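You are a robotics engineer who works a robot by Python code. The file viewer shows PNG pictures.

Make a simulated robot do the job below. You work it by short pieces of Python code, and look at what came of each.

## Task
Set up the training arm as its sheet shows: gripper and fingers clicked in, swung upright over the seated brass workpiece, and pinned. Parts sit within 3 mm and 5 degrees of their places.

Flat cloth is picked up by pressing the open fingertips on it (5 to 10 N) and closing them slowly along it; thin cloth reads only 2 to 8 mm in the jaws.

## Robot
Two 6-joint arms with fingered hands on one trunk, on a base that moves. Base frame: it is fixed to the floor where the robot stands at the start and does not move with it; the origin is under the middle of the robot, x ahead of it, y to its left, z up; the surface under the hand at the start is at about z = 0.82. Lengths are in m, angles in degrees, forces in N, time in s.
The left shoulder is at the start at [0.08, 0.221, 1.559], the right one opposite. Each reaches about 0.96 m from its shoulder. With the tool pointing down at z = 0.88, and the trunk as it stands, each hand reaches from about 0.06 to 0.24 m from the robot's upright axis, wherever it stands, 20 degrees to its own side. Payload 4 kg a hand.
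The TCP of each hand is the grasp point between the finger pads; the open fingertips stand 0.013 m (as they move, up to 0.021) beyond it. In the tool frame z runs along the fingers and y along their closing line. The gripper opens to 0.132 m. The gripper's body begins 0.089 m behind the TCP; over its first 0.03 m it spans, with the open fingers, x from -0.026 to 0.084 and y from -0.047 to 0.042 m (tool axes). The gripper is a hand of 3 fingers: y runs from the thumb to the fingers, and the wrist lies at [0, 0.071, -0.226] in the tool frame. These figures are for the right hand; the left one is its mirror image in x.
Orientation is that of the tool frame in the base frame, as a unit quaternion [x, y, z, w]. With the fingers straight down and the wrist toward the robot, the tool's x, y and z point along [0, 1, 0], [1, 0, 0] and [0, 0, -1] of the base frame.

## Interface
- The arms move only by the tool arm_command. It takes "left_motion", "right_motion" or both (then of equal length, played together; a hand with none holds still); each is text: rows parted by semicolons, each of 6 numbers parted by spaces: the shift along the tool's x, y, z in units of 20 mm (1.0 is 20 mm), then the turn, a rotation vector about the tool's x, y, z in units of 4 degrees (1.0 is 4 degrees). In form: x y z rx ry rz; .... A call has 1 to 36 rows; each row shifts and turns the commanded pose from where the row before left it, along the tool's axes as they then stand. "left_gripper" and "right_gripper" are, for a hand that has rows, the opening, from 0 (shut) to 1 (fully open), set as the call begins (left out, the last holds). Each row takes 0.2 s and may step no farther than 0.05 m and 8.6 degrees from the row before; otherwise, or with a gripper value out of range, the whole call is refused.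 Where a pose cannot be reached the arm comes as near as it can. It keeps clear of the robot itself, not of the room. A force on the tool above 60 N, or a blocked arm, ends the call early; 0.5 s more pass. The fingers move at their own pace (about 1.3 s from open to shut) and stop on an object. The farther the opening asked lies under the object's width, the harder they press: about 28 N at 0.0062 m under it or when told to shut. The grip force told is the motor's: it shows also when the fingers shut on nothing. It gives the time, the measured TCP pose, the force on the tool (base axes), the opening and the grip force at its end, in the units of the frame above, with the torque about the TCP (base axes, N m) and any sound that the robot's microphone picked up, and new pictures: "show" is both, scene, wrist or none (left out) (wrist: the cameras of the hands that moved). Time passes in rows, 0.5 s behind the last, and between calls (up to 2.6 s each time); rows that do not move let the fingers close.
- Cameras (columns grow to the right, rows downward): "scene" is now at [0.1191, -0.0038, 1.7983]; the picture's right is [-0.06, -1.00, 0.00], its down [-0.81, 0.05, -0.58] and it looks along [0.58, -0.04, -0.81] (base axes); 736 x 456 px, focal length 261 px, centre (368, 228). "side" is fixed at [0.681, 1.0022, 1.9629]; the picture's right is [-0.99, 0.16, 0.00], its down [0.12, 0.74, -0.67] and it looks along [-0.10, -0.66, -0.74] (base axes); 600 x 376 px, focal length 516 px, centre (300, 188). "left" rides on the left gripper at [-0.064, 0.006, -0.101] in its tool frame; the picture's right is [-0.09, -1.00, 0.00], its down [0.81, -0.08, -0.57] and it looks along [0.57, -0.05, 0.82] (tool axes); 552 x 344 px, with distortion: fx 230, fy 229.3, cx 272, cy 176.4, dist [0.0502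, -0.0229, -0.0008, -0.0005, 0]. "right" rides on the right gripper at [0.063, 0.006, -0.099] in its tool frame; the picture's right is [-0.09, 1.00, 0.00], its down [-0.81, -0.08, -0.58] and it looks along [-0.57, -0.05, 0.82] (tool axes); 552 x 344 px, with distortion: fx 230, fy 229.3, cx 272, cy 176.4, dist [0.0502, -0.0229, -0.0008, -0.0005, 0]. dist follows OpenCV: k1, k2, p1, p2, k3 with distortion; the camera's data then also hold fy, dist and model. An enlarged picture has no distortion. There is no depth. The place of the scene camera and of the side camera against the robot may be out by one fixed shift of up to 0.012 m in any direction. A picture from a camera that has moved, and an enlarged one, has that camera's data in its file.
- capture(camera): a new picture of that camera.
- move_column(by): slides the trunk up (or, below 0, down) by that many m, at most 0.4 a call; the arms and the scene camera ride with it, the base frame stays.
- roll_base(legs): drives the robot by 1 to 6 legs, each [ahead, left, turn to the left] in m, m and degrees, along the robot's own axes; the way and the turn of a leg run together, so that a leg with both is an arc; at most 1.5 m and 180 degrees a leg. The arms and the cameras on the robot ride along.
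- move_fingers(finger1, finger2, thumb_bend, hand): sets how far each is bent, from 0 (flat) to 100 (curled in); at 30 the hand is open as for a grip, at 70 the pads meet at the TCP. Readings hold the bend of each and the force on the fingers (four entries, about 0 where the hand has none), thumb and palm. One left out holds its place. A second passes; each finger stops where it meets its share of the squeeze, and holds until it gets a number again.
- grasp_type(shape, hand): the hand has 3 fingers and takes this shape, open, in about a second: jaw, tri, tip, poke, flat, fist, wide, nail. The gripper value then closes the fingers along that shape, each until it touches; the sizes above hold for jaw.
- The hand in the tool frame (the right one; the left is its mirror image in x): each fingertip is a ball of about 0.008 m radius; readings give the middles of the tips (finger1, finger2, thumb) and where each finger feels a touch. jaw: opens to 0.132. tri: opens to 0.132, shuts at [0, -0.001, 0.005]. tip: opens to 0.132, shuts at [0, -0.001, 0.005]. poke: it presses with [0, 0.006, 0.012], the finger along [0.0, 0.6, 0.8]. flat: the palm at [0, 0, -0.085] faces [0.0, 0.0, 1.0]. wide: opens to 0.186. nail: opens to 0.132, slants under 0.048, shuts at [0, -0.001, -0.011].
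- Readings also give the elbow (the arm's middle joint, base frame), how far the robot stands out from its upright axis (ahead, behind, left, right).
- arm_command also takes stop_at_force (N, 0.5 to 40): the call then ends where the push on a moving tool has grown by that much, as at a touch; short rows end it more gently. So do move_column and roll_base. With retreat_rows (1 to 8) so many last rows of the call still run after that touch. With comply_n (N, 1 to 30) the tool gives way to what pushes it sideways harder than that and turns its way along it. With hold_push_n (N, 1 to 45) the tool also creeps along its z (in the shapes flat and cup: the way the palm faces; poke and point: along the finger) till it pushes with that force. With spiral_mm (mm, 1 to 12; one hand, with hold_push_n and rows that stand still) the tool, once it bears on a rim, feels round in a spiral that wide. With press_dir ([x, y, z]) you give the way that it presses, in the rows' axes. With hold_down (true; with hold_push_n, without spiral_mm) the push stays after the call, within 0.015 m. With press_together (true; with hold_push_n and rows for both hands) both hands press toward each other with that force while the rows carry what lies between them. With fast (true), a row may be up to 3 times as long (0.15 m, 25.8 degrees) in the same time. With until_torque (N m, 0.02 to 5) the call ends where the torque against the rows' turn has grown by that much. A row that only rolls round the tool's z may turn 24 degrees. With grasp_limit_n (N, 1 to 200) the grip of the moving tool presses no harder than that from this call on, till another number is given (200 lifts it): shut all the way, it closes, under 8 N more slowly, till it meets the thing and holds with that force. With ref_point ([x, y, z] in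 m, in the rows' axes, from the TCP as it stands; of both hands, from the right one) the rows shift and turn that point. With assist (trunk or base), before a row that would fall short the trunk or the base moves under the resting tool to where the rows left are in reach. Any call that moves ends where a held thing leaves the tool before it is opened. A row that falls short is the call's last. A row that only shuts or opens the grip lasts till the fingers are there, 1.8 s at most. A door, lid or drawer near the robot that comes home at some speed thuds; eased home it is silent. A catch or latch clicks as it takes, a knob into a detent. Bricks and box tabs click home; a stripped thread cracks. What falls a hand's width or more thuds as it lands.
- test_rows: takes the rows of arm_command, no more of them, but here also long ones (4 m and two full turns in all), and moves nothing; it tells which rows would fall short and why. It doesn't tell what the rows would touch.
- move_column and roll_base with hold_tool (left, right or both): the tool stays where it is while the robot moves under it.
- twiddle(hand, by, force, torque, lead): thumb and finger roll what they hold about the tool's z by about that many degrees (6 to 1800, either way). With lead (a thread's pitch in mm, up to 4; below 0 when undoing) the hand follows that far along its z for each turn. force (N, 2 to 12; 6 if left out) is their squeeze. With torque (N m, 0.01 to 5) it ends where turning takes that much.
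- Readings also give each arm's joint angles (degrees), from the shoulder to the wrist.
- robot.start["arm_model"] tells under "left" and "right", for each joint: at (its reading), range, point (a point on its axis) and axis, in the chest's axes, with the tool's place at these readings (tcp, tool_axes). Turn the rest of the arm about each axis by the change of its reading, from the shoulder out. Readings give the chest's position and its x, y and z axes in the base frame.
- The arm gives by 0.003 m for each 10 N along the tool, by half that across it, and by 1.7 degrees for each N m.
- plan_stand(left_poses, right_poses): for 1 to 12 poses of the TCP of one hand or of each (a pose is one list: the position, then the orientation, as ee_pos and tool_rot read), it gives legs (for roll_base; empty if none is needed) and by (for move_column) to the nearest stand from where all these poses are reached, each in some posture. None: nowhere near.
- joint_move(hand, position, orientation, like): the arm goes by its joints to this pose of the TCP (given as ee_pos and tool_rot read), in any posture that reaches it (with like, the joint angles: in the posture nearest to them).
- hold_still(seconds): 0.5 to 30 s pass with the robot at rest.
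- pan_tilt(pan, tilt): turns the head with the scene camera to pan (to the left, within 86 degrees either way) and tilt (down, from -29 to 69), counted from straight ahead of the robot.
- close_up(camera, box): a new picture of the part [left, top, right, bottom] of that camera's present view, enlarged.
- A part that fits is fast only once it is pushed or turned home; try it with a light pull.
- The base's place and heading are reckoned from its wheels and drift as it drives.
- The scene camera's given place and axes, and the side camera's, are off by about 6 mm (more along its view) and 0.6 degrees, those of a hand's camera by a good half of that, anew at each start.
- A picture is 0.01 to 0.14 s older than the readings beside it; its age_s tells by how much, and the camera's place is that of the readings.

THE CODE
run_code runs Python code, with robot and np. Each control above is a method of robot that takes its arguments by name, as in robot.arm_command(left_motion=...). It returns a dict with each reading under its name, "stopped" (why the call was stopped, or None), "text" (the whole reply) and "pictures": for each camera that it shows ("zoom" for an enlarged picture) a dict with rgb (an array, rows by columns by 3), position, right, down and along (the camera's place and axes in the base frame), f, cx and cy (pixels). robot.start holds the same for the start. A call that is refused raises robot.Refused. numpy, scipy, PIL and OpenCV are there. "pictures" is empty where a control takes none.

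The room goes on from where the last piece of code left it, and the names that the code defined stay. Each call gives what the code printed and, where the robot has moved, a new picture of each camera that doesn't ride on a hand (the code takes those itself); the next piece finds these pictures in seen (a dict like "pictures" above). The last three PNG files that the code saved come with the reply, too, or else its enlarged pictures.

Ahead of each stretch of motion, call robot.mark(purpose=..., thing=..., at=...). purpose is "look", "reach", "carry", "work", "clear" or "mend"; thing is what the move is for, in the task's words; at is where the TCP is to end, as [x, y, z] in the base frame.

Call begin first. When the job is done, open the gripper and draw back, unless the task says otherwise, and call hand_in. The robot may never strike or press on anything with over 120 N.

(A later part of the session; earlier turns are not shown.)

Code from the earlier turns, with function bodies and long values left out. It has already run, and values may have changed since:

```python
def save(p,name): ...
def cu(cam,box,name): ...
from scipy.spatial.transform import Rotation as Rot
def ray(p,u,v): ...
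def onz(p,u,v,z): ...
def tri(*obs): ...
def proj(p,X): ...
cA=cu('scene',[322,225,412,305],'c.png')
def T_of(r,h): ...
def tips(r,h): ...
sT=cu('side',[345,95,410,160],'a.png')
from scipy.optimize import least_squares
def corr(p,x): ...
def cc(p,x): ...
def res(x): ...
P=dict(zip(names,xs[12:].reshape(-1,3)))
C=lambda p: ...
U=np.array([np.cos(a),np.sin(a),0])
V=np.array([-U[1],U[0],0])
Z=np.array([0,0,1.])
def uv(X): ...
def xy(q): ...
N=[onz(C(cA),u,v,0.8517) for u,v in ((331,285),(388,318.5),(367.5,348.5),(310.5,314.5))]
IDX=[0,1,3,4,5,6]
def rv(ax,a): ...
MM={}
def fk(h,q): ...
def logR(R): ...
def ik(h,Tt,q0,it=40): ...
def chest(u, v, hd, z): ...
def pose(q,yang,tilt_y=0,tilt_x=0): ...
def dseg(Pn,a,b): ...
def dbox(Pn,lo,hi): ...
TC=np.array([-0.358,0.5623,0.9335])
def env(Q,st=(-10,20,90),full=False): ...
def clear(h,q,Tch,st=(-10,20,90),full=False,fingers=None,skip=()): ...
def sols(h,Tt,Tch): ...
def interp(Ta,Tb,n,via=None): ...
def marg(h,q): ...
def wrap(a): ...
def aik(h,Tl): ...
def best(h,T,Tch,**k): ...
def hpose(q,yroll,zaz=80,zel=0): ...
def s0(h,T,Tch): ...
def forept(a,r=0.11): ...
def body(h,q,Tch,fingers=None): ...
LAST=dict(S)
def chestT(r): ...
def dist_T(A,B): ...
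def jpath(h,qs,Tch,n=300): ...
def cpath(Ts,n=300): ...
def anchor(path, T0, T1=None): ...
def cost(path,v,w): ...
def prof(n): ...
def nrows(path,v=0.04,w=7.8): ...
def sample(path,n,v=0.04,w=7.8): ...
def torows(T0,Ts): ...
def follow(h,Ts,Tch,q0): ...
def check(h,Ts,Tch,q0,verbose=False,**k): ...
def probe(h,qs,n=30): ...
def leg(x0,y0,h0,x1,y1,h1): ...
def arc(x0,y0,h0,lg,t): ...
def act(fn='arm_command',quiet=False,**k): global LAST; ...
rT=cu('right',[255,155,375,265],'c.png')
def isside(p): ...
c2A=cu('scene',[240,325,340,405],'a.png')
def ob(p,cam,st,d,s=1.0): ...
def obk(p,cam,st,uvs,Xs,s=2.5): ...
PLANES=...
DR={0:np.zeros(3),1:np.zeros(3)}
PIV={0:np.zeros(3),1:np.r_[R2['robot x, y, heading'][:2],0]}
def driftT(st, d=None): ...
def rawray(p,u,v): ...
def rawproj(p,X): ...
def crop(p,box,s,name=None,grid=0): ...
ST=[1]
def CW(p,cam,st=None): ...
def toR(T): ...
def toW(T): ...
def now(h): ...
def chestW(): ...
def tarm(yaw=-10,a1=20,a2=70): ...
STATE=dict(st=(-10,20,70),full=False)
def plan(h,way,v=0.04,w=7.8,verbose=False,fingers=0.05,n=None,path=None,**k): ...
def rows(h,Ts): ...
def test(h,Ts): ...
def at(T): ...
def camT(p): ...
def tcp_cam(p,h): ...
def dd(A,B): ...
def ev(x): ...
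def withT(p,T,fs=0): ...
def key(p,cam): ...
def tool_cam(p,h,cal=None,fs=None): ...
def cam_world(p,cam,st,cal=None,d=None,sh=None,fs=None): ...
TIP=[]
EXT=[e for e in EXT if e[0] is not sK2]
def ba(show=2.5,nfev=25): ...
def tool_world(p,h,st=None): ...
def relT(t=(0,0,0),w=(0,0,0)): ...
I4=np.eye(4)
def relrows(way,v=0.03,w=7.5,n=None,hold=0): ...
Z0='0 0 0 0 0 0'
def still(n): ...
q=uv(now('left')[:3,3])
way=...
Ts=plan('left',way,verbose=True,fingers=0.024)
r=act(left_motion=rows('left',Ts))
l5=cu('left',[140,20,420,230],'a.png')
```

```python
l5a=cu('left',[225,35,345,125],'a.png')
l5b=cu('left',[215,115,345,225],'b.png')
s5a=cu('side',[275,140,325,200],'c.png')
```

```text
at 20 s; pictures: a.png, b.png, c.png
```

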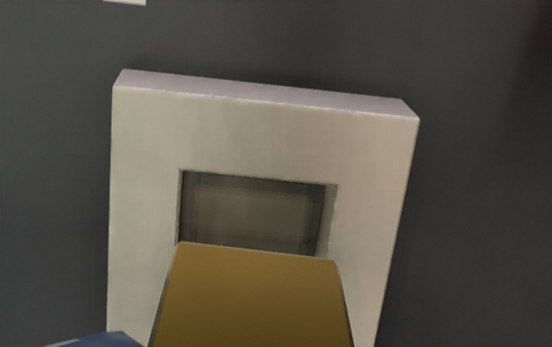

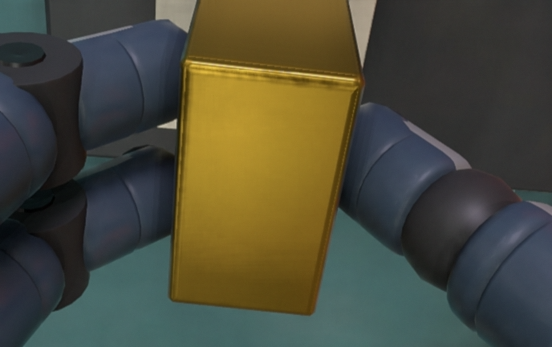

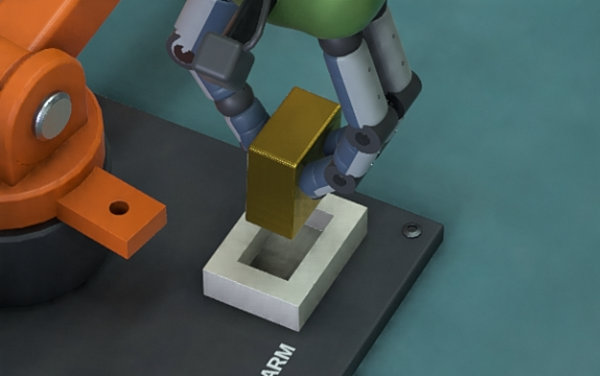

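```python
ob(l5a,'left',1,dict(nest1=(420,118),nest4=(112,86),p1=(339,184),p4=(178,168)),1.5)
ob(l5,'left',1,dict(lughole=(508,38)))
ob(s5a,'side',1,dict(nest1=(202,269),nest4=(299,303),nest3=(368,208),p1=(238,261),p4=(288,280),p3=(333,214),lughole=(119,208),screwB=(412,230)))
ob(c2A,'scene',1,dict(p1=(370,253),p2=(450.5,222),p3=(461.5,270.5),p4=(379,304)))
ob(cA,'scene',0,dict(p1=(331,285),p2=(388,318.5),p3=(367.5,348.5),p4=(310.5,314.5)))
P.update(p1=N[0],p2=N[1],p3=N[2],p4=N[3]);PLANES[1]+=['p1','p2','p3','p4']
ba()
print([uv(P[n]) for n in ('p1','p2','p3','p4')])
def fit_pose(model,views,T0,prior=None):
    def f(x):
        T=T0@ev(x);r=[]
        for cam,pts in views:
            for i,(u,v) in pts.items(): r+=list(proj(cam,T[:3,:3]@np.array(model[i])+T[:3,3])-[u,v])
        if prior is not None: r+=list(x/np.array(prior))
        return r
    so=least_squares(f,np.zeros(6),x_scale=0.01);print('res',np.round(so.fun,1));return T0@ev(so.x)
Tt=tool_world(l5,'left')
box={0:(-.022,-.012,0),1:(-.022,.012,0),2:(.022,.012,0),3:(.022,-.012,0),4:(-.022,-.012,.05),5:(-.022,.012,.05)}
Tw=fit_pose(box,[(CW(l5b,'left'),{0:(365,77),1:(182,58),2:(169,303),3:(315,317)}),(CW(l5a,'left'),{4:(337,260),5:(177,241)}),(CW(s5a,'side'),{0:(247,150),1:(296,167),2:(341,104),3:(295,86),4:(246,220),5:(292,240)})],Tt@relT((0,0,-0.011)))
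print('in hand',dd(Tt,Tw))
pc=np.mean([P[n] for n in ('p1','p2','p3','p4')],0);e=uv(P['p2']-P['p1']+P['p3']-P['p4']+P['nest2']-P['nest1']+P['nest3']-P['nest4']);ny=np.degrees(np.arctan2(e[1],e[0]));print(uv(pc),ny)
Tgoal=pose(uv(pc)+[0,0,0.05],-90+ny)   # bottom of the piece at the rim
G=Tgoal@np.linalg.inv(np.linalg.inv(Tt)@Tw);print('move to rim',dd(Tt,G))
```

```text
scene [-0.0027  0.003  -0.004 ] [-0.3228 -0.4628  0.0216] -0.0004
side [ 0.0009  0.0087 -0.0017] [-0.2147 -0.428  -0.0822] 0.0005
left [-0.0023 -0.0003  0.0019] [-0.1915  0.4182 -0.1419] 0.0013
right [ 0.0017  0.0005 -0.0109] [0.0023 0.1011 0.0675] -0.0026
drift 1 [0.0012 0.0015] -1.1005061043934345
rms 0.4698412042088229 cost 44.50289125239085 []
shots [('left', array([-0.6,  0.2,  0.9])), ('left', array([-0.2,  0.4,  0.1])), ('left', array([0.7, 1.2, 0.7])), ('right', array([ 0.7,  0.3, -0.6])), ('right', array([-0.4, -0.4,  0. ])), ('scene', array([ 0.1, -0.5,  0.2])), ('scene', array([ 0.2, -0.4,  0.6])), ('scene', array([-0.2,  0.3, -0.6])), ('scene', array([-0.2,  0.7, -0.2]))]
[array([-0.3405,  0.4507,  0.8508]), array([-0.2939,  0.4502,  0.8509]), array([-0.2937,  0.4244,  0.851 ]), array([-0.3404,  0.4238,  0.851 ])]
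res [-1.4 -0.1  0.7 -0.9  1.  -0.5 -1.3 -0.1 -1.5 -0.6  1.   0.6  0.5 -3.5 -1.  -0.8 -0.4 -0.6 -1.3 -1.6 -0.6  0.4 -0.4 -0.1]
in hand (array([  0.5,   1.2, -12. ]), array([2.31, 0.6 , 0.1 ]))
[-0.3171  0.4373  0.8509] -0.05189206677238265
move to rim (array([-3.8, -2.2, 22.7]), array([-2.68, -0.63, -0.01]))
at 20 s; pictures: none, as the robot has not moved
```

```python
Grel=np.linalg.inv(Tt)@G;dn=(np.linalg.inv(Tt)@np.r_[-Z,0])[:3]
def sh(T,d): T=T.copy();T[:3,3]+=d;return T
Ts=sample(cpath([I4,sh(Grel,-0.008*dn)],50),4)+[sh(Grel,(k*0.004-0.004)*dn) for k in range(8)]
z0=LAST['left_ee_pos'][2]
r=act(left_motion=torows(I4,Ts),stop_at_force=7);R6=r
print('went down',z0-r['left_ee_pos'][2])
l6=cu('left',[140,20,420,230],'a.png');s6=cu('side',[270,140,330,205],'b.png')
```

```text
t 22.7 stopped: stopped in row 9 (left hand): the force on the tool changed by as much as was asked; the commanded pose now lies on the row's line, as far along as the tool got
  left uv [-0.3217  0.4348  0.8874] F [-1.3, 0.6, -6.0] M [0.02, 0.05, 0.02] open 0.0218 grip 27.8 q [-10.6, -40.7, 0.0, 114.1, -26.1, -42.8, -137.8]
  ["left joints allow a turn about the tool's z of: [0.0, -110.0]", "stopped in row 9 (left hand): the force on the tool changed by as much as was asked; the commanded pose now lies on the row's line, as far along as the tool got"]
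went down 0.0262
at 23 s; pictures: scene, side, a.png, b.png
```

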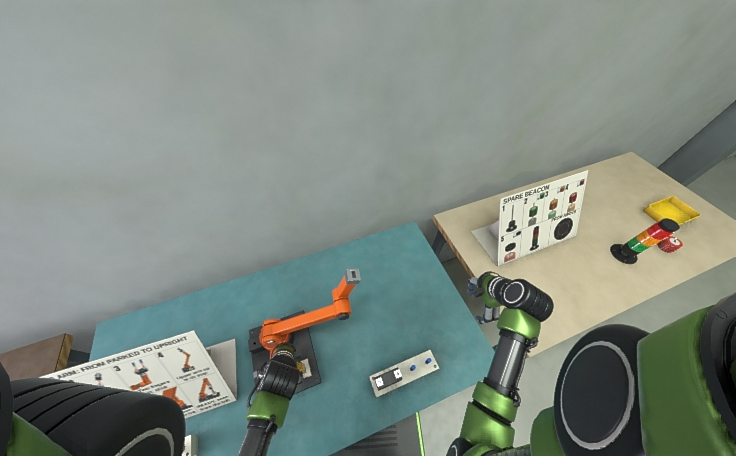

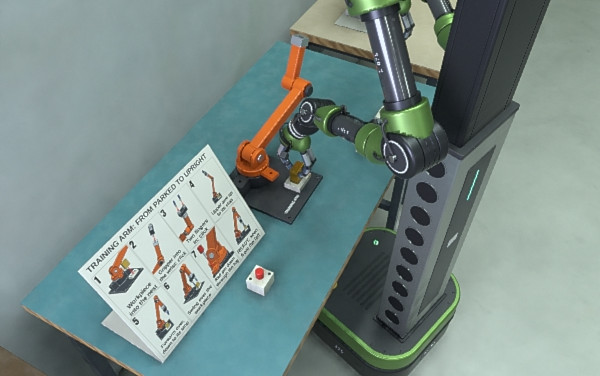

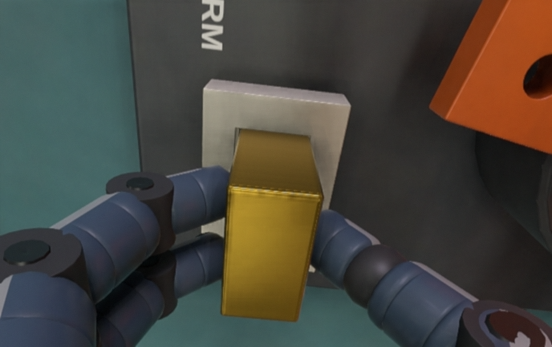

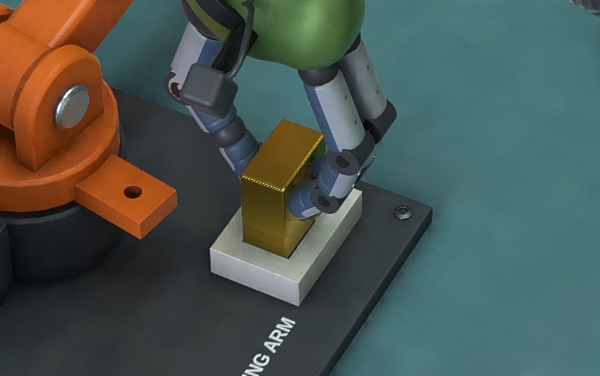

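```python
l6a=cu('left',[235,60,335,130],'a.png');s6a=cu('side',[280,160,320,200],'b.png')
```

```text
at 23 s; pictures: a.png, b.png
```

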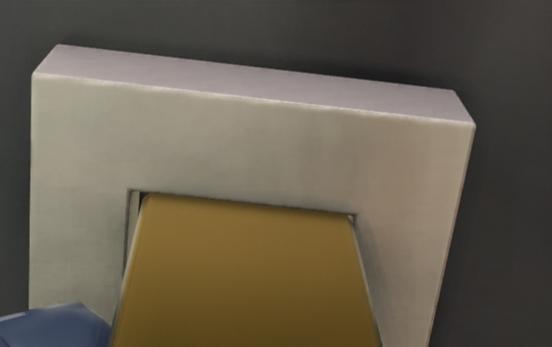

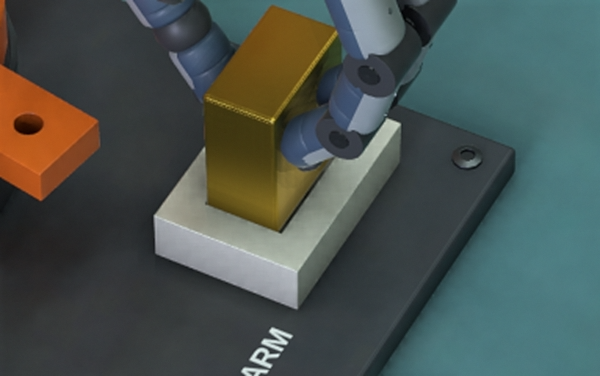

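```python
dn2=Grel[:3,:3].T@dn
Ts=[relT(np.array([0,0.0008,0])+0.003*k*dn2) for k in range(1,8)]
z0=LAST['left_ee_pos'][2]
r=act(left_motion=torows(I4,Ts),stop_at_force=8);R7=r
print('went down',z0-r['left_ee_pos'][2])
l7=cu('left',[140,20,420,230],'a.png');s7=cu('side',[270,140,330,205],'b.png')
```

```text
t 24.8 stopped: stopped in row 7 (left hand): the force on the tool changed by as much as was asked; the commanded pose now lies on the row's line, as far along as the tool got
  left uv [-0.3239  0.4362  0.8766] F [-1.5, 0.8, -3.3] M [-0.04, 0.0, 0.05] open 0.0221 grip 28.0 q [-10.6, -40.1, 0.0, 111.8, -27.0, -41.2, -136.6]
  ["left joints allow a turn about the tool's z of: [0.0, -110.0]", "stopped in row 7 (left hand): the force on the tool changed by as much as was asked; the commanded pose now lies on the row's line, as far along as the tool got"]
went down 0.01079999999999992
at 25 s; pictures: scene, side, a.png, b.png
```

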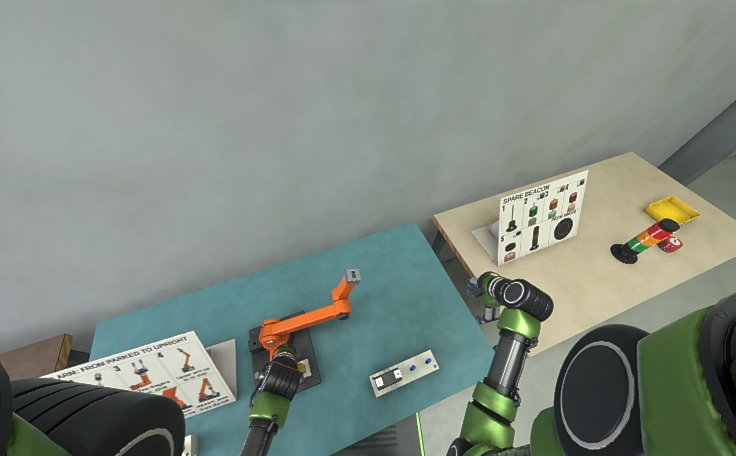

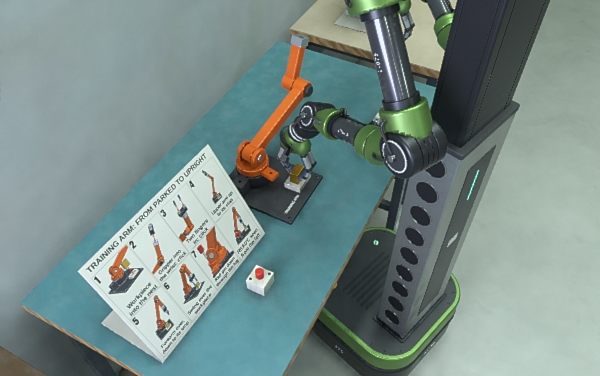

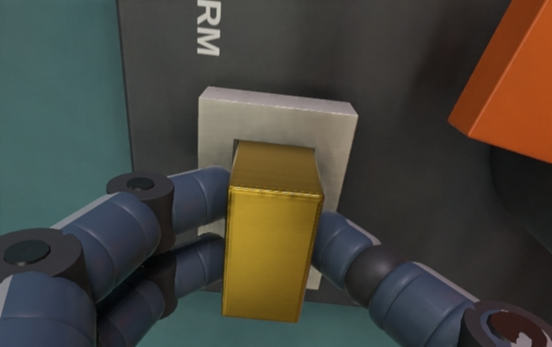

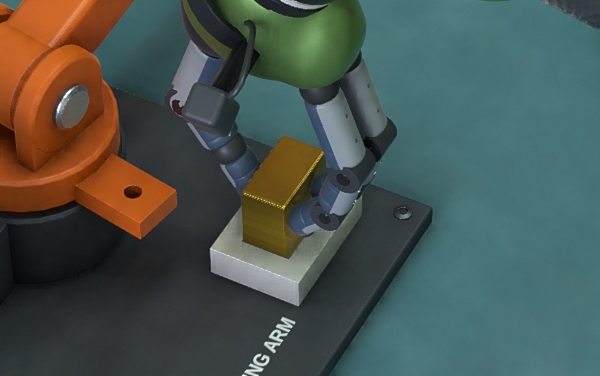

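```python
SK=np.mean([uv(P[n]) for n in ('s1','s2','s3','s4')],0);print('socket',SK,np.mean([uv(P[n]) for n in ('k1','k2','k3','k4')],0))
d_,l_,E_,f_=tarm(-10,20,70)
def axpose(q,spin=0,tilt_y=0):
    # tool z down the forearm's axis; spin 0: closing line in the arm's plane, y outward
    z=-xy(f_);x=xy(l_);R=np.array([x,np.cross(z,x),z]).T@rv([0,0,1],np.radians(-spin))@rv([0,1,0],np.radians(tilt_y))
    T=np.eye(4);T[:3,:3]=R;T[:3,3]=xy(q);return T
def bq(h,T,Tch):
    q=s0(h,T,Tch)
    return None if q is None else (round(marg(h,q)),np.round(q[IDX]).astype(int).tolist())
for stand in ((-0.37,-0.05,-10,1.559),(-0.37,-0.08,-15,1.559),(-0.36,-0.09,-15,1.585),(-0.39,-0.1,-15,1.559),(-0.35,-0.06,-20,1.559)):
    Tch=chest(*stand);print('== stand',stand,[uv((Tch@np.r_[MM[h]['p'][1],1])[:3]) for h in ('left','right')])
    print(' tray',bq('right',pose([-0.058,0.313,0.879],-90),Tch),'up',bq('right',pose([-0.058,0.313,0.97],-90),Tch))
    print(' sock',bq('right',axpose(SK+0.035*f_),Tch),'up',bq('right',axpose(SK+0.08*f_),Tch))
    for sp in (-20,-40,-60): print(' fing',sp,bq('right',axpose(SK+0.10*f_+0.03*l_,sp),Tch),'up',bq('right',axpose(SK+0.14*f_-0.03*l_,sp),Tch))
    print(' pin',bq('left',pose([-0.66,0.361,0.874],-135),Tch),bq('left',pose([-0.43,0.562,0.91],-135),Tch))
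    print(' ua0',bq('right',hpose(TC+0.17*(d_*.94+Z*.342),110),Tch),'fa-90',bq('right',hpose(forept(-90),20),Tch))
```

```text
socket [-0.0724  0.5554  1.1484] [-0.0722  0.5551  1.1479]
== stand (-0.37, -0.05, -10, 1.559) [array([-0.5718,  0.0699,  1.5596]), array([-0.1369, -0.0068,  1.5592])]
 tray (17, [8, -17, 99, 16, -45, 155]) up (13, [8, -19, 115, 13, -59, 159])
 sock (4, [12, 35, 77, 65, -111, 104]) up (1, [14, 38, 80, 67, -114, 109])
 fing -20 (11, [14, 40, 79, 62, -104, 124]) up (4, [17, 35, 95, 66, -111, 133])
 fing -40 (19, [13, 37, 86, 53, -96, 141]) up (11, [16, 33, 101, 57, -104, 149])
 fing -60 (13, [12, 35, 91, 42, -90, 159]) up (7, [15, 31, 105, 44, -100, 165])
 pin (41, [40, -14, 96, 40, -74, 96]) (35, [-2, 12, 74, 26, -53, 137])
 ua0 (64, [-31, -2, 77, -53, -47, 50]) fa-90 (28, [-3, 14, 30, 126, -45, -70])
== stand (-0.37, -0.08, -15, 1.559) [array([-0.5605,  0.057 ,  1.5596]), array([-0.134 , -0.0573,  1.5592])]
 tray (12, [-1, -10, 93, 13, -45, 160]) up (8, [-1, -11, 109, 11, -60, 164])
 sock (8, [5, 43, 63, 63, -107, 99]) up (5, [7, 45, 66, 64, -110, 103])
 fing -20 (16, [7, 48, 65, 60, -99, 119]) up (8, [9, 41, 84, 64, -107, 129])
 fing -40 (24, [6, 44, 73, 52, -91, 138]) up (16, [9, 38, 90, 54, -99, 146])
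 fing -60 (15, [5, 41, 79, 41, -85, 157]) up (9, [7, 36, 95, 42, -95, 163])
 pin (40, [46, -12, 94, 40, -75, 96]) (37, [5, 13, 71, 27, -54, 135])
 ua0 (66, [-34, 6, 68, -53, -45, 49]) fa-90 None
== stand (-0.36, -0.09, -15, 1.585) [array([-0.5505,  0.047 ,  1.5856]), array([-0.124 , -0.0673,  1.5852])]
 tray (11, [-3, -8, 86, 12, -40, 161]) up (7, [-3, -10, 104, 9, -55, 165])
 sock (12, [4, 44, 57, 61, -103, 95]) up (8, [5, 45, 61, 63, -107, 100])
 fing -20 (19, [6, 47, 61, 59, -96, 116]) up (11, [8, 40, 81, 62, -104, 126])
 fing -40 (28, [5, 43, 69, 52, -87, 135]) up (19, [7, 37, 88, 53, -96, 143])
 fing -60 (17, [3, 41, 75, 40, -81, 155]) up (11, [6, 35, 93, 41, -91, 161])
 pin (43, [46, -9, 86, 41, -72, 93]) (42, [6, 16, 63, 30, -49, 130])
 ua0 (55, [-35, 11, 57, -59, -42, 57]) fa-90 None
== stand (-0.39, -0.1, -15, 1.559) [array([-0.5805,  0.037 ,  1.5596]), array([-0.154 , -0.0773,  1.5592])]
 tray (16, [2, -6, 89, 15, -46, 156]) up (11, [2, -7, 106, 12, -60, 161])
 sock (10, [6, 49, 52, 62, -105, 94]) up (6, [8, 50, 56, 63, -109, 99])
 fing -20 (18, [8, 53, 55, 60, -97, 114]) up (9, [10, 45, 76, 63, -106, 126])
 fing -40 (26, [7, 48, 64, 53, -89, 134]) up (17, [10, 42, 83, 54, -98, 143])
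 fing -60 (19, [6, 45, 71, 41, -83, 153]) up (12, [8, 40, 89, 43, -93, 160])
 pin (44, [40, -11, 93, 40, -71, 100]) (36, [3, 18, 65, 27, -51, 136])
 ua0 (63, [-31, 8, 65, -53, -42, 47]) fa-90 None
== stand (-0.35, -0.06, -20, 1.559) [array([-0.5279,  0.0931,  1.5596]), array([-0.1129, -0.058 ,  1.5592])]
 tray (7, [-10, -10, 93, 10, -44, 165]) up (4, [-10, -12, 110, 8, -59, 168])
 sock (10, [-2, 42, 65, 63, -105, 101]) up (6, [0, 44, 68, 64, -109, 105])
 fing -20 (17, [0, 46, 67, 60, -98, 121]) up (9, [2, 40, 86, 63, -106, 131])
 fing -40 (25, [-1, 43, 75, 51, -90, 139]) up (16, [2, 37, 92, 53, -99, 147])
 fing -60 (14, [-2, 40, 80, 39, -85, 158]) up (8, [0, 36, 97, 41, -95, 164])
 pin (34, [60, -13, 95, 40, -81, 88]) (40, [13, 7, 80, 28, -57, 132])
 ua0 (64, [-42, 7, 66, -54, -47, 52]) fa-90 None
at 25 s; pictures: none, as the robot has not moved
```

```python
S2=(-0.375,-0.08,-14,1.559)
q=uv(now('left')[:3,3])
Ts=plan('left',[pose([q[0],q[1],0.93],-90),pose([q[0]-0.005,q[1]+0.005,1.0],-88)],v=0.035,fingers=0.046)
test('left',Ts)
robot.mark(purpose='clear',thing='brass workpiece',at=at(Ts[-1]))
r=act(left_motion=still(3)+'; '+rows('left',Ts),left_gripper=0.36);R8=r
l8=cu('left',[160,0,400,160],'a.png');s8=cu('side',[270,140,330,205],'b.png')
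```

```text
left 5 rows; joint margin 12.3 clear (0.033, 'fin', 'turret')
every row is in reach
t 27.8 stopped: None
  left uv [-0.329   0.4398  0.9972] F [-1.0, -0.2, -1.1] M [0.02, 0.0, 0.02] open 0.0478 grip 0.0 q [-7.9, -46.7, 0.0, 134.5, -21.3, -52.9, -145.8]
  ["left joints allow a turn about the tool's z of: [10.0, -80.0]"]
at 28 s; pictures: scene, side, a.png, b.png
```

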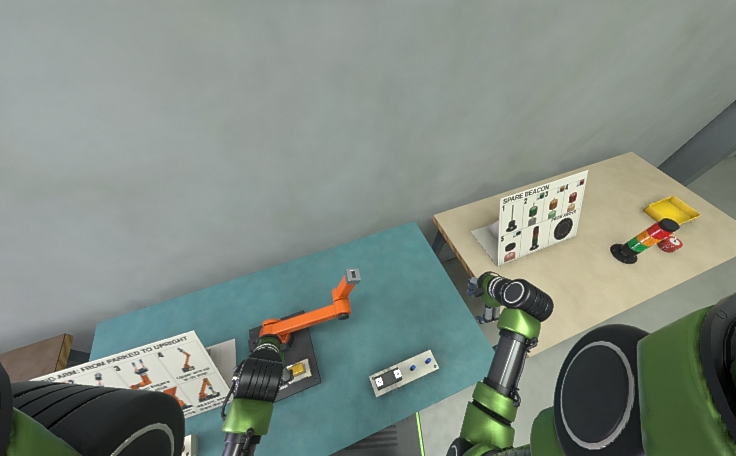

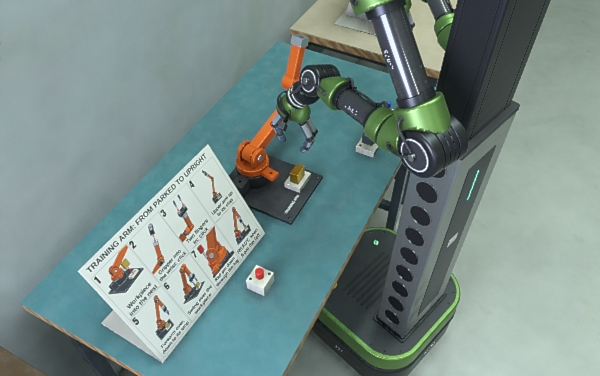

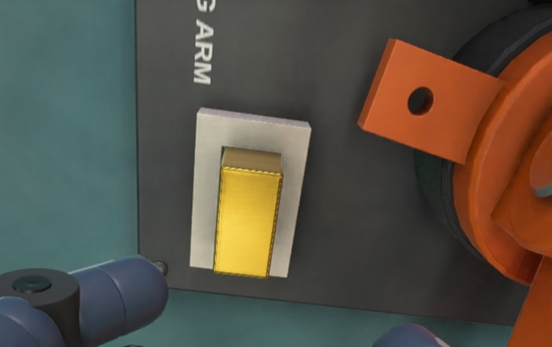

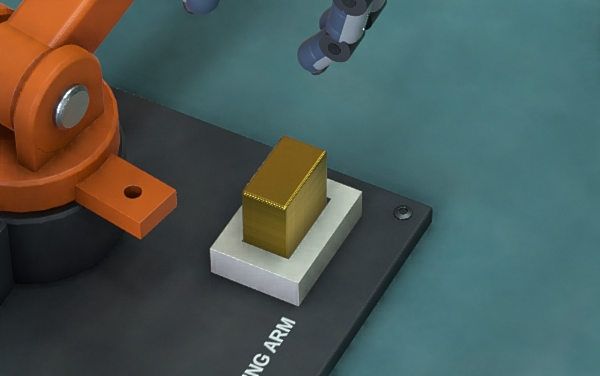

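```python
ob(l8,'left',1,dict(nest1=(311,127),nest4=(197,113),nest3=(190,266),nest2=(288,277),lughole=(420,101)))
b=LAST['robot x, y, heading'];bw=driftT(1)@np.r_[b[0],b[1],0,1];hw=b[2]+np.degrees(DR[1][2])
t2=xy([S2[0],S2[1],0]);lg=leg(bw[0],bw[1],hw,t2[0],t2[1],S2[2]-36.4);print(lg)
for t in np.linspace(0,1,6):
    st=arc(bw[0],bw[1],hw,lg,t);print(np.round(st,3),[clear(h,np.array(LAST[h+'_joint angles']),chest(*st),fingers=0.06,**STATE) for h in ('left','right')])
robot.mark(purpose='reach',thing='gripper',at=at(pose([-0.058,0.313,0.879],-90)))
r=act('roll_base',legs=[[float(x) for x in lg]]);R9=r
print(r['robot x, y, heading'],t2)
```

```text
[np.float64(-0.2719433774049838), np.float64(0.13481686612607116), np.float64(3.5005061043934305)]
[ -0.171   0.145 -17.501   1.559] [(0.051, 'fin', 'upper'), (0.184, 'fin', 'table')]
[ -0.213   0.101 -16.8     1.559] [(0.087, 'fin', 'turret'), (0.184, 'fin', 'table')]
[ -0.255   0.057 -16.1     1.559] [(0.135, 'fin', 'turret'), (0.184, 'fin', 'table')]
[ -0.295   0.012 -15.4     1.559] [(0.161, 'fin', 'table'), (0.184, 'fin', 'table')]
[ -0.335  -0.034 -14.7     1.559] [(0.161, 'fin', 'table'), (0.184, 'fin', 'table')]
[ -0.375  -0.08  -14.      1.559] [(0.162, 'fin', 'table'), (0.184, 'fin', 'table')]
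t 30.0 stopped: None
  left uv [-0.5396  0.2058  0.9965] F [0.7, 0.4, 0.2] M [0.04, -0.02, -0.04] open 0.0478 grip 0.0 q [-7.9, -46.6, 0.0, 134.4, -21.3, -52.9, -145.8]
  right uv [0.044  0.1968 1.0192] F [-0.4, -0.2, -0.6] M [0.02, 0.01, 0.01] open 0.0604 grip 0.1 q [32.3, -20.6, 0.0, 125.4, 26.5, -74.2, 137.7]
[0.1531, 0.3422, -48.6] [0.1581 0.3493 0.    ]
at 30 s; pictures: scene, side
```

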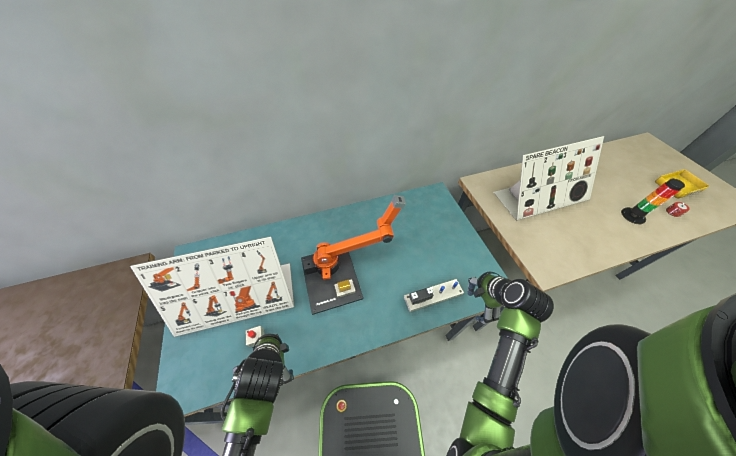

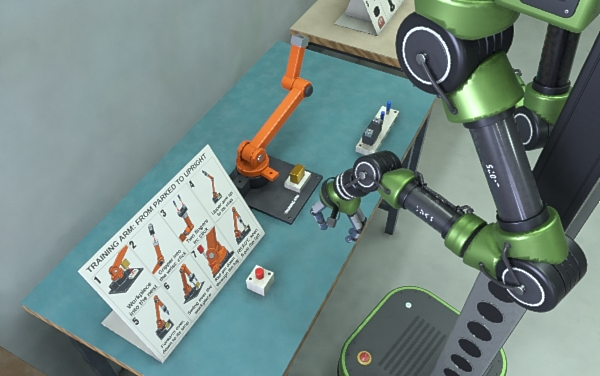

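```python
c9A=cu('scene',[285,238,385,318],'a.png')
c9T=cu('scene',[390,262,490,327],'b.png')
c9K=cu('scene',[350,185,430,255],'c.png')
```

```text
at 30 s; pictures: a.png, b.png, c.png
```

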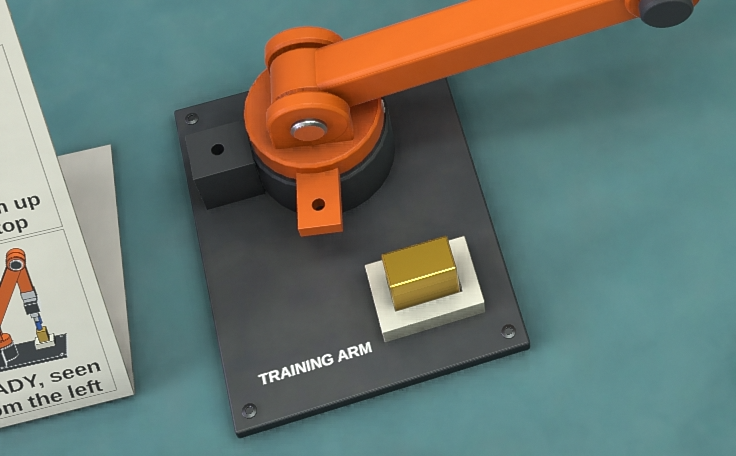

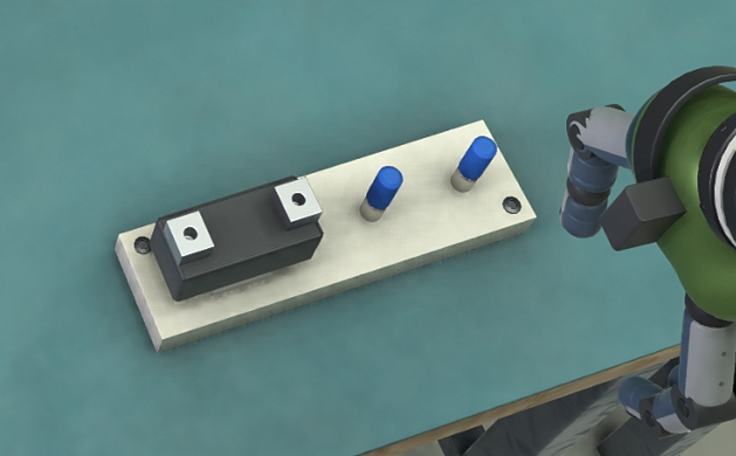

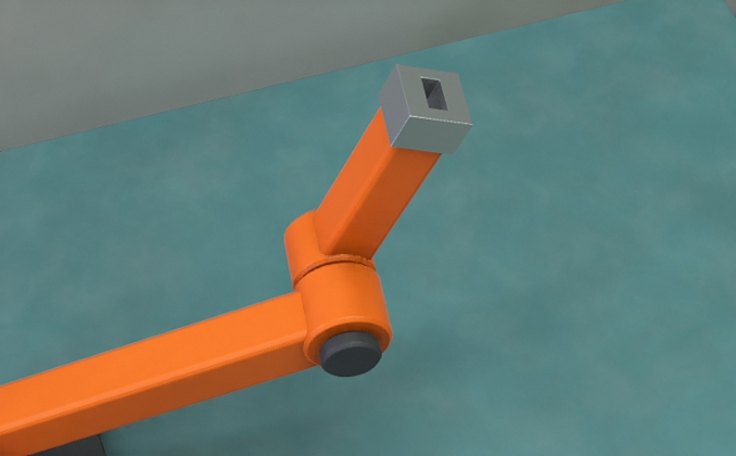

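```python
c9S=cu('scene',[135,245,235,305],'a.png')
c9S2=cu('scene',[200,235,300,322],'b.png')
c9P=cu('scene',[160,285,280,355],'c.png')
```

```text
at 30 s; pictures: a.png, b.png, c.png
```

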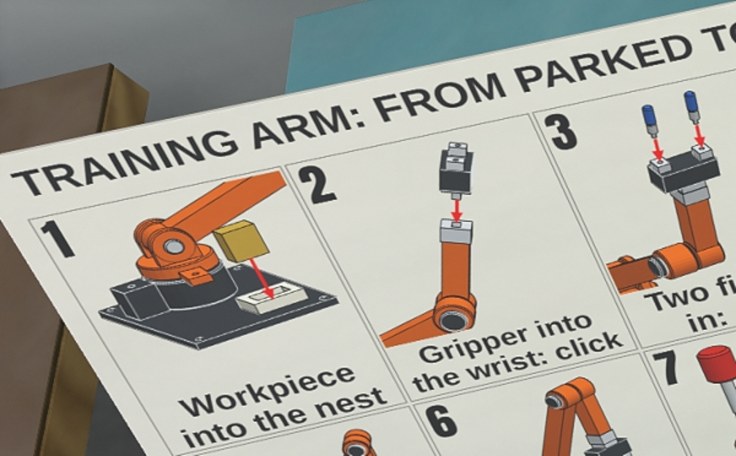

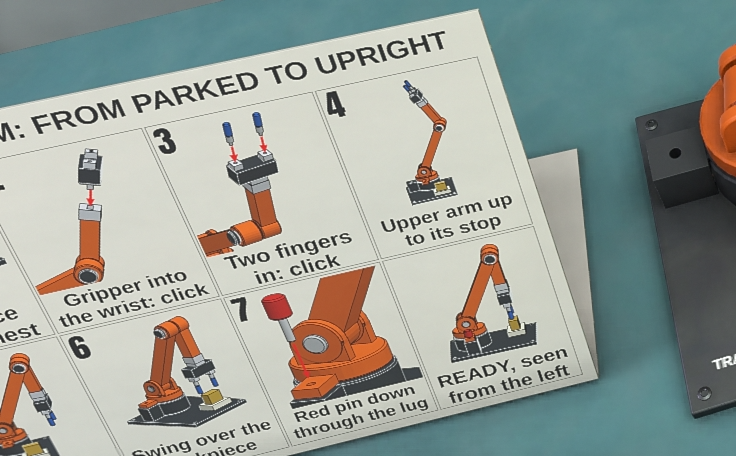

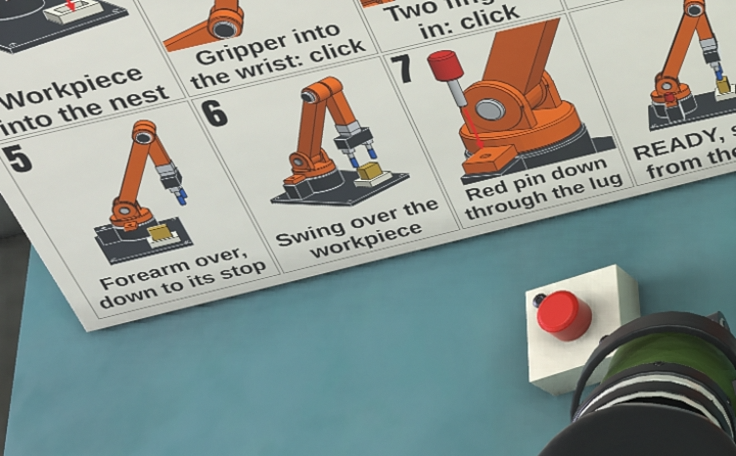

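```python
ST[0]=2;PIV[2]=np.r_[R9['robot x, y, heading'][:2],0];DR[2]=np.array([0.005,0.003,np.radians(-1.1)])
ob(c9A,'scene',2,dict(screwA=(249.5,410.5),screwB=(508.5,331),lughole=(318.5,205),blockhole=(217.5,149),nest1=(365,265),nest2=(466,236),nest3=(485,299),nest4=(380,329.5)))
ob(c9T,'scene',2,dict(tr1=(118,234),tr2=(161,338),tr3=(536,216),tr4=(484,120),trs=(511.5,205),gh1=(190.5,233.5),gh2=(298,199),f1=(390.5,175),f2=(484.5,146)))
ob(c9K,'scene',2,dict(k1=(398,64),k2=(458,73),k3=(472,124),k4=(410,116),s1=(421,77),s2=(440,79),s3=(448,110),s4=(429,107.5)))
ob(c9P,'scene',2,dict(pin=(557,312),pb4=(526,291),pb3=(616,264),pb2=(529,381)))
EXT.append((c9T,'scene',2,580,218,np.array(R9['right_fingertips'][2]),'right',robot.capture(camera='right')['pictures']['right']))
ba()
for n in ('nest1','lughole','blockhole','gh1','gh2','f1','f2','pin','s1','s2','s3','s4','tr1','tr2','tr3','tr4'): print(n,uv(P[n]))
gc=uv(P['gh1']+P['gh2'])/2;print(gc,uv(now('right')[:3,3]))
Ts=plan('right',[pose([-0.03,0.29,0.985],-90),pose([gc[0],gc[1],0.935],-89.6)],verbose=True,fingers=0.06);test('right',Ts)
```

```text
scene [-0.0024  0.0033 -0.0041] [-0.333  -0.4712  0.095 ] -0.0012
side [ 0.0005  0.0083 -0.0016] [-0.227  -0.4033 -0.0505] 0.0003
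left [-0.0022 -0.0003  0.0019] [-0.19    0.3862 -0.0918] 0.0024
right [ 0.0018  0.0005 -0.0109] [-0.0071  0.0903  0.0663] -0.0027
drift 1 [0.001  0.0013] -1.0872256788466184
drift 2 [0.0069 0.0009] -1.2228131521943733
rms 0.5270099024245473 cost 64.72463271450667 []
shots [('left', array([-0.6,  0. ,  0.7])), ('left', array([-0.2, -0.5,  0.8])), ('left', array([-0.2,  0.5, -0.3])), ('left', array([0.6, 1.4, 0.6])), ('right', array([-1. ,  0.1, -0.3])), ('right', array([ 1.1,  0.5, -0.6])), ('right', array([-0.7, -0.3,  0.1])), ('scene', array([ 0. , -0.7,  0.3])), ('scene', array([ 0.2, -0.7,  0.9])), ('scene', array([ 0.1,  0.6, -0.8])), ('scene', array([-0.3,  0.3, -0.3])), ('scene', array([-0. ,  0.5, -0.1]))]
nest1 [-0.3521  0.462   0.8511]
lughole [-0.3715  0.493   0.8952]
blockhole [-0.4299  0.5619  0.8816]
gh1 [-0.0881  0.3124  0.9022]
gh2 [-0.028   0.3128  0.9021]
f1 [0.0271 0.3134 0.8913]
f2 [0.0817 0.3134 0.8913]
pin [-0.6599  0.3605  0.8842]
s1 [-0.0754  0.5662  1.1504]
s2 [-0.065   0.5643  1.1466]
s3 [-0.0688  0.5439  1.1464]
s4 [-0.079   0.5457  1.1501]
tr1 [-0.1084  0.3425  0.843 ]
tr2 [-0.1087  0.2825  0.8431]
tr3 [0.1116 0.2836 0.843 ]
tr4 [0.1115 0.3429 0.8429]
[-0.058   0.3126  0.9022] [0.045  0.193  1.0192]
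[0.0371 0.2037 1.0188] [ 29. -20. 125.  25. -73. 141.] 22 (0.182, 'fin', 'table')
[0.0212 0.2248 1.016 ] [ 23. -19. 124.  22. -71. 145.] 23 (0.179, 'fin', 'table')
[0.0016 0.2505 1.0082] [ 17. -17. 121.  19. -69. 150.] 22 (0.171, 'fin', 'table')
[-0.0176  0.2748  0.9958] [ 11. -15. 117.  17. -66. 154.] 18 (0.159, 'fin', 'table')
[-0.0357  0.2962  0.9782] [  6. -13. 113.  14. -62. 158.] 14 (0.141, 'fin', 'table')
[-0.0481  0.3063  0.957 ] [  3. -13. 109.  13. -58. 159.] 13 (0.12, 'fin', 'table')
[-0.0549  0.3107  0.9425] [  2. -12. 106.  12. -55. 160.] 12 (0.106, 'fin', 'table')
[-0.058   0.3126  0.935 ] [  1. -12. 104.  12. -54. 161.] 11 (0.098, 'fin', 'table')
right 8 rows; joint margin 11.0 clear (0.098, 'fin', 'table')
every row is in reach
at 30 s; pictures: scene, side
```

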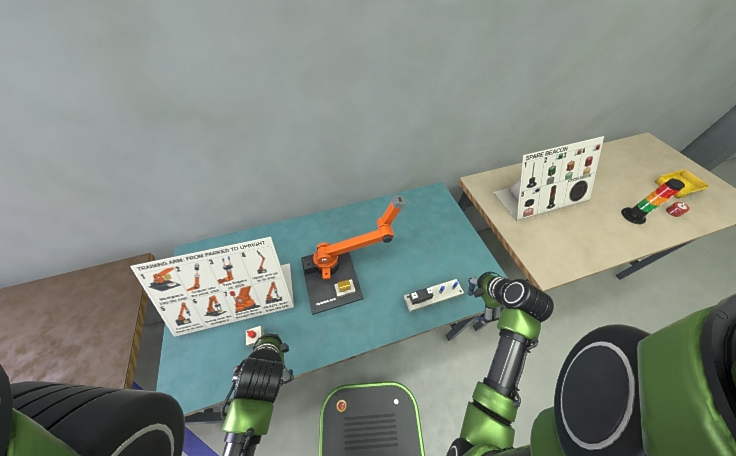

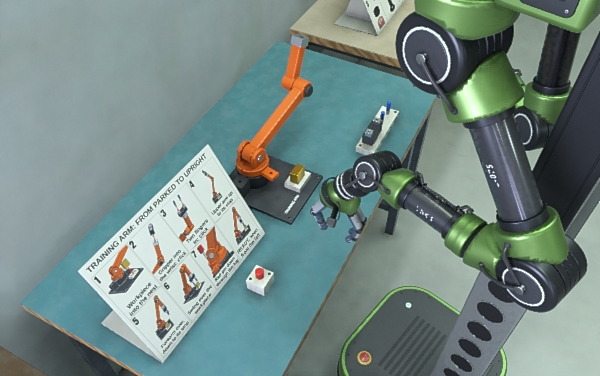

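```python
r=act(right_motion=rows('right',Ts));R10=r
r10=cu('right',[130,0,430,260],'a.png')
s10=cu('side',[340,85,410,160],'b.png')
print([(n,proj(CW(r10,'right'),P[n])) for n in ('gh1','gh2','f1','f2','tr1','tr2')],[proj(tool_cam(r10,'right'),x) for x in r['right_fingertips']])
print([proj(CW(s10,'side'),(now('right')@np.r_[x,1])[:3]) for x in r['right_fingertips']])
```

```text
t 32.1 stopped: None
  right uv [-0.065   0.313   0.9351] F [0.3, 0.8, 0.7] M [-0.02, -0.05, -0.03] open 0.0604 grip 0.0 q [1.1, -12.4, 0.0, 104.8, 11.8, -53.9, 161.0]
  ["right joints allow a turn about the tool's z of: [0.0, -100.0]"]
[('gh1', array([264.2112, 228.2711])), ('gh2', array([251.4012, 115.1989])), ('f1', array([234.2425, -47.0365])), ('f2', array([ 205.1638, -318.0443])), ('tr1', array([226.7835, 209.7768])), ('tr2', array([307.1487, 204.2075]))] [array([354.3008, 178.9734]), array([348.7329, 229.3796]), array([171.0371, 221.8055])]
[array([362.3244, 178.2958]), array([346.4776, 202.3203]), array([235.235 , 150.6918])]
at 32 s; pictures: scene, side, a.png, b.png
```

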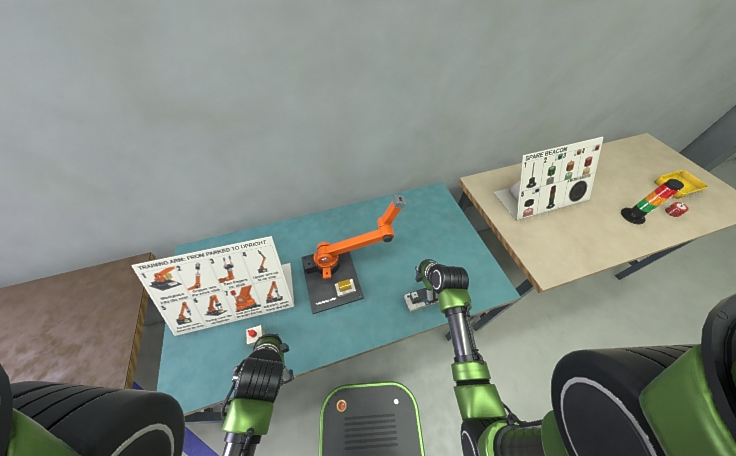

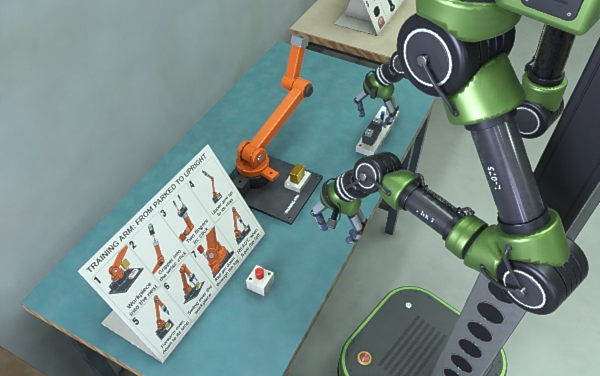

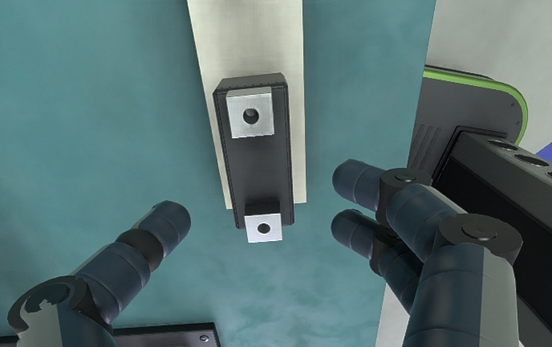

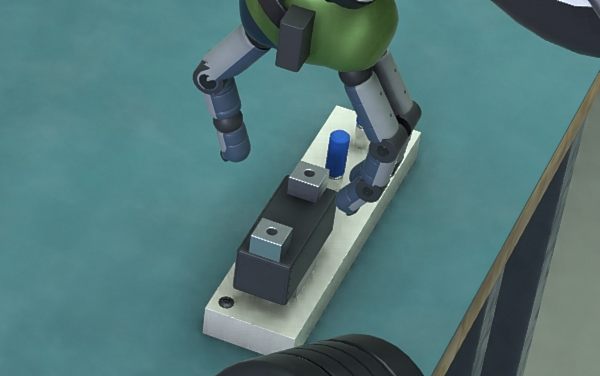

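```python
def onplane(p,u,v,p0,n):
    o,d=ray(p,u,v);return o+d*((np.array(p0)-o)@n)/(d@n)
sTw=CW(sT,'side',0);r10w=CW(r10,'right')
# +u end of the body in the hand camera, -u end in the side camera, assumed symmetric about the centre
for half in (0.040,0.042,0.044):
    print(half,'hand',[uv(onplane(r10w,u,v,xy(gc+[half,0,0]),U)) for u,v in ((213,91),(288,84),(219,79),(283,72))])
    print('    side',[uv(onplane(sTw,u,v,xy(gc-[half,0,0]),U)) for u,v in ((213,232),(274,251),(209,275),(268,294))])
print('socket base',uv(onplane(sTw,227,236,xy(gc-[0.039,0,0]),U)),uv(onplane(sTw,228,212,xy(gc-[0.039,0,0]),U)))
print('collar',[uv(onplane(CW(rT,'right',0),u,v,xy(gc+[0,0.012,0]),V)) for u,v in ((197,184),(242,149),(200,197),(245,161))])
ob(r10,'right',2,dict(gh1=(264,228.5),gh2=(251,116),tr1=(226,209),tr2=(306,203)))
for (u,v),X in zip([(353,179),(349,228),(171,221)],R10['right_fingertips']): TIP.append((r10,'right',u,v,np.array(X)))
for i,(u,v) in {1:(347,202),2:(234,150)}.items(): EXT.append((s10,'side',2,u,v,np.array(R10['right_fingertips'][i]),'right',r10))
ba()
Tt=tool_world(r10,'right');Ti=np.linalg.inv(Tt);print([(Ti@np.r_[P[n],1])[:3] for n in ('gh1','gh2')],Ti[:3,:3]@-Z)
```

```text
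0.04 hand [array([-0.018 ,  0.3291,  0.8947]), array([-0.018 ,  0.2958,  0.8948]), array([-0.018 ,  0.3307,  0.8603]), array([-0.018 ,  0.2962,  0.857 ])]
    side [array([-0.098 ,  0.3297,  0.887 ]), array([-0.098 ,  0.2952,  0.8882]), array([-0.098 ,  0.3291,  0.8562]), array([-0.098 ,  0.2953,  0.8571])]
0.042 hand [array([-0.016,  0.327,  0.907]), array([-0.016 ,  0.2964,  0.9071]), array([-0.016 ,  0.3285,  0.8754]), array([-0.016 ,  0.2968,  0.8725])]
    side [array([-0.1   ,  0.329 ,  0.8889]), array([-0.1   ,  0.2946,  0.8901]), array([-0.1   ,  0.3285,  0.8582]), array([-0.1   ,  0.2946,  0.8591])]
0.044 hand [array([-0.014 ,  0.3249,  0.9194]), array([-0.014 ,  0.2971,  0.9194]), array([-0.014 ,  0.3262,  0.8906]), array([-0.014 ,  0.2974,  0.8879])]
    side [array([-0.102 ,  0.3283,  0.8908]), array([-0.102,  0.294,  0.892]), array([-0.102 ,  0.3278,  0.8601]), array([-0.102 ,  0.294 ,  0.8611])]
socket base [-0.097   0.3221  0.8866] [-0.097   0.3231  0.9031]
collar [array([-0.08  ,  0.3246,  0.8369]), array([-0.0452,  0.3246,  0.8376]), array([-0.0786,  0.3246,  0.8479]), array([-0.0446,  0.3246,  0.8475])]
scene [-0.0027  0.0034 -0.0039] [-0.329  -0.4597  0.0828] -0.0013
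side [ 0.0008  0.008  -0.0016] [-0.2371 -0.412  -0.0621] 0.0004
left [-0.0022 -0.0003  0.0018] [-0.1877  0.3881 -0.0953] 0.0027
right [ 0.0016  0.0005 -0.0115] [-0.0512  0.1491  0.1429] -0.001
drift 1 [0.0008 0.0013] -1.0822422857464549
drift 2 [0.0067 0.001 ] -1.2128242604587443
rms 0.5248046564549569 cost 66.7850274012294 []
shots [('left', array([-0.6,  0.1,  0.7])), ('left', array([-0.2, -0.5,  0.8])), ('left', array([-0.2,  0.5, -0.3])), ('left', array([0.6, 1.4, 0.6])), ('right', array([-1.1,  0.2, -0.3])), ('right', array([ 0.1,  0.1, -0. ])), ('right', array([ 1. ,  0.4, -0.6])), ('right', array([-0.8, -0.3,  0.1])), ('scene', array([ 0. , -0.7,  0.3])), ('scene', array([ 0.2, -0.7,  0.9])), ('scene', array([ 0.1,  0.6, -0.8])), ('scene', array([-0.4,  0.3, -0.3])), ('scene', array([-0.1,  0.5, -0.1]))]
[array([-0.0271, -0.0015,  0.0329]), array([ 0.0329, -0.0014,  0.0335])] [-0.0074  0.0005  0.9999]
at 32 s; pictures: none, as the robot has not moved
```

```python
r=act(right_motion=relrows([relT((0.0027,-0.0018,0.025),(0,-0.3,0.1)),relT((0.0027,-0.0018,0.056),(0,-0.3,0.1))],v=0.018))
r=act(right_motion=still(1),right_gripper=0.0);R11=r
print(r['right_fingertips'],r['right_finger forces'])
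r11=cu('right',[130,0,430,300],'a.png')
s11=cu('side',[340,85,410,160],'b.png')
```

```text
t 33.5 stopped: None
  right uv [-0.06    0.3134  0.8794] F [0.6, -1.1, 0.1] M [0.01, 0.0, -0.02] open 0.0604 grip 0.0 q [2.1, -10.6, 0.0, 93.8, 15.0, -45.1, 156.8]
  ["right joints allow a turn about the tool's z of: [0.0, -130.0]"]
t 35.7 stopped: None
  right uv [-0.0613  0.3152  0.8786] F [-0.1, 0.0, 0.7] M [0.03, 0.02, 0.02] open 0.0332 grip 27.9 q [2.1, -10.6, 0.0, 93.7, 15.0, -45.0, 156.8]
  ["right joints allow a turn about the tool's z of: [0.0, -130.0]"]
[[0.0112, 0.0231, 0.0044], [-0.0115, 0.024, 0.0049], [0.0004, -0.0232, 0.0025]] [13.3, 13.3, 0.1, 0.0, 26.2, 0.0]
at 36 s; pictures: scene, side, a.png, b.png
```

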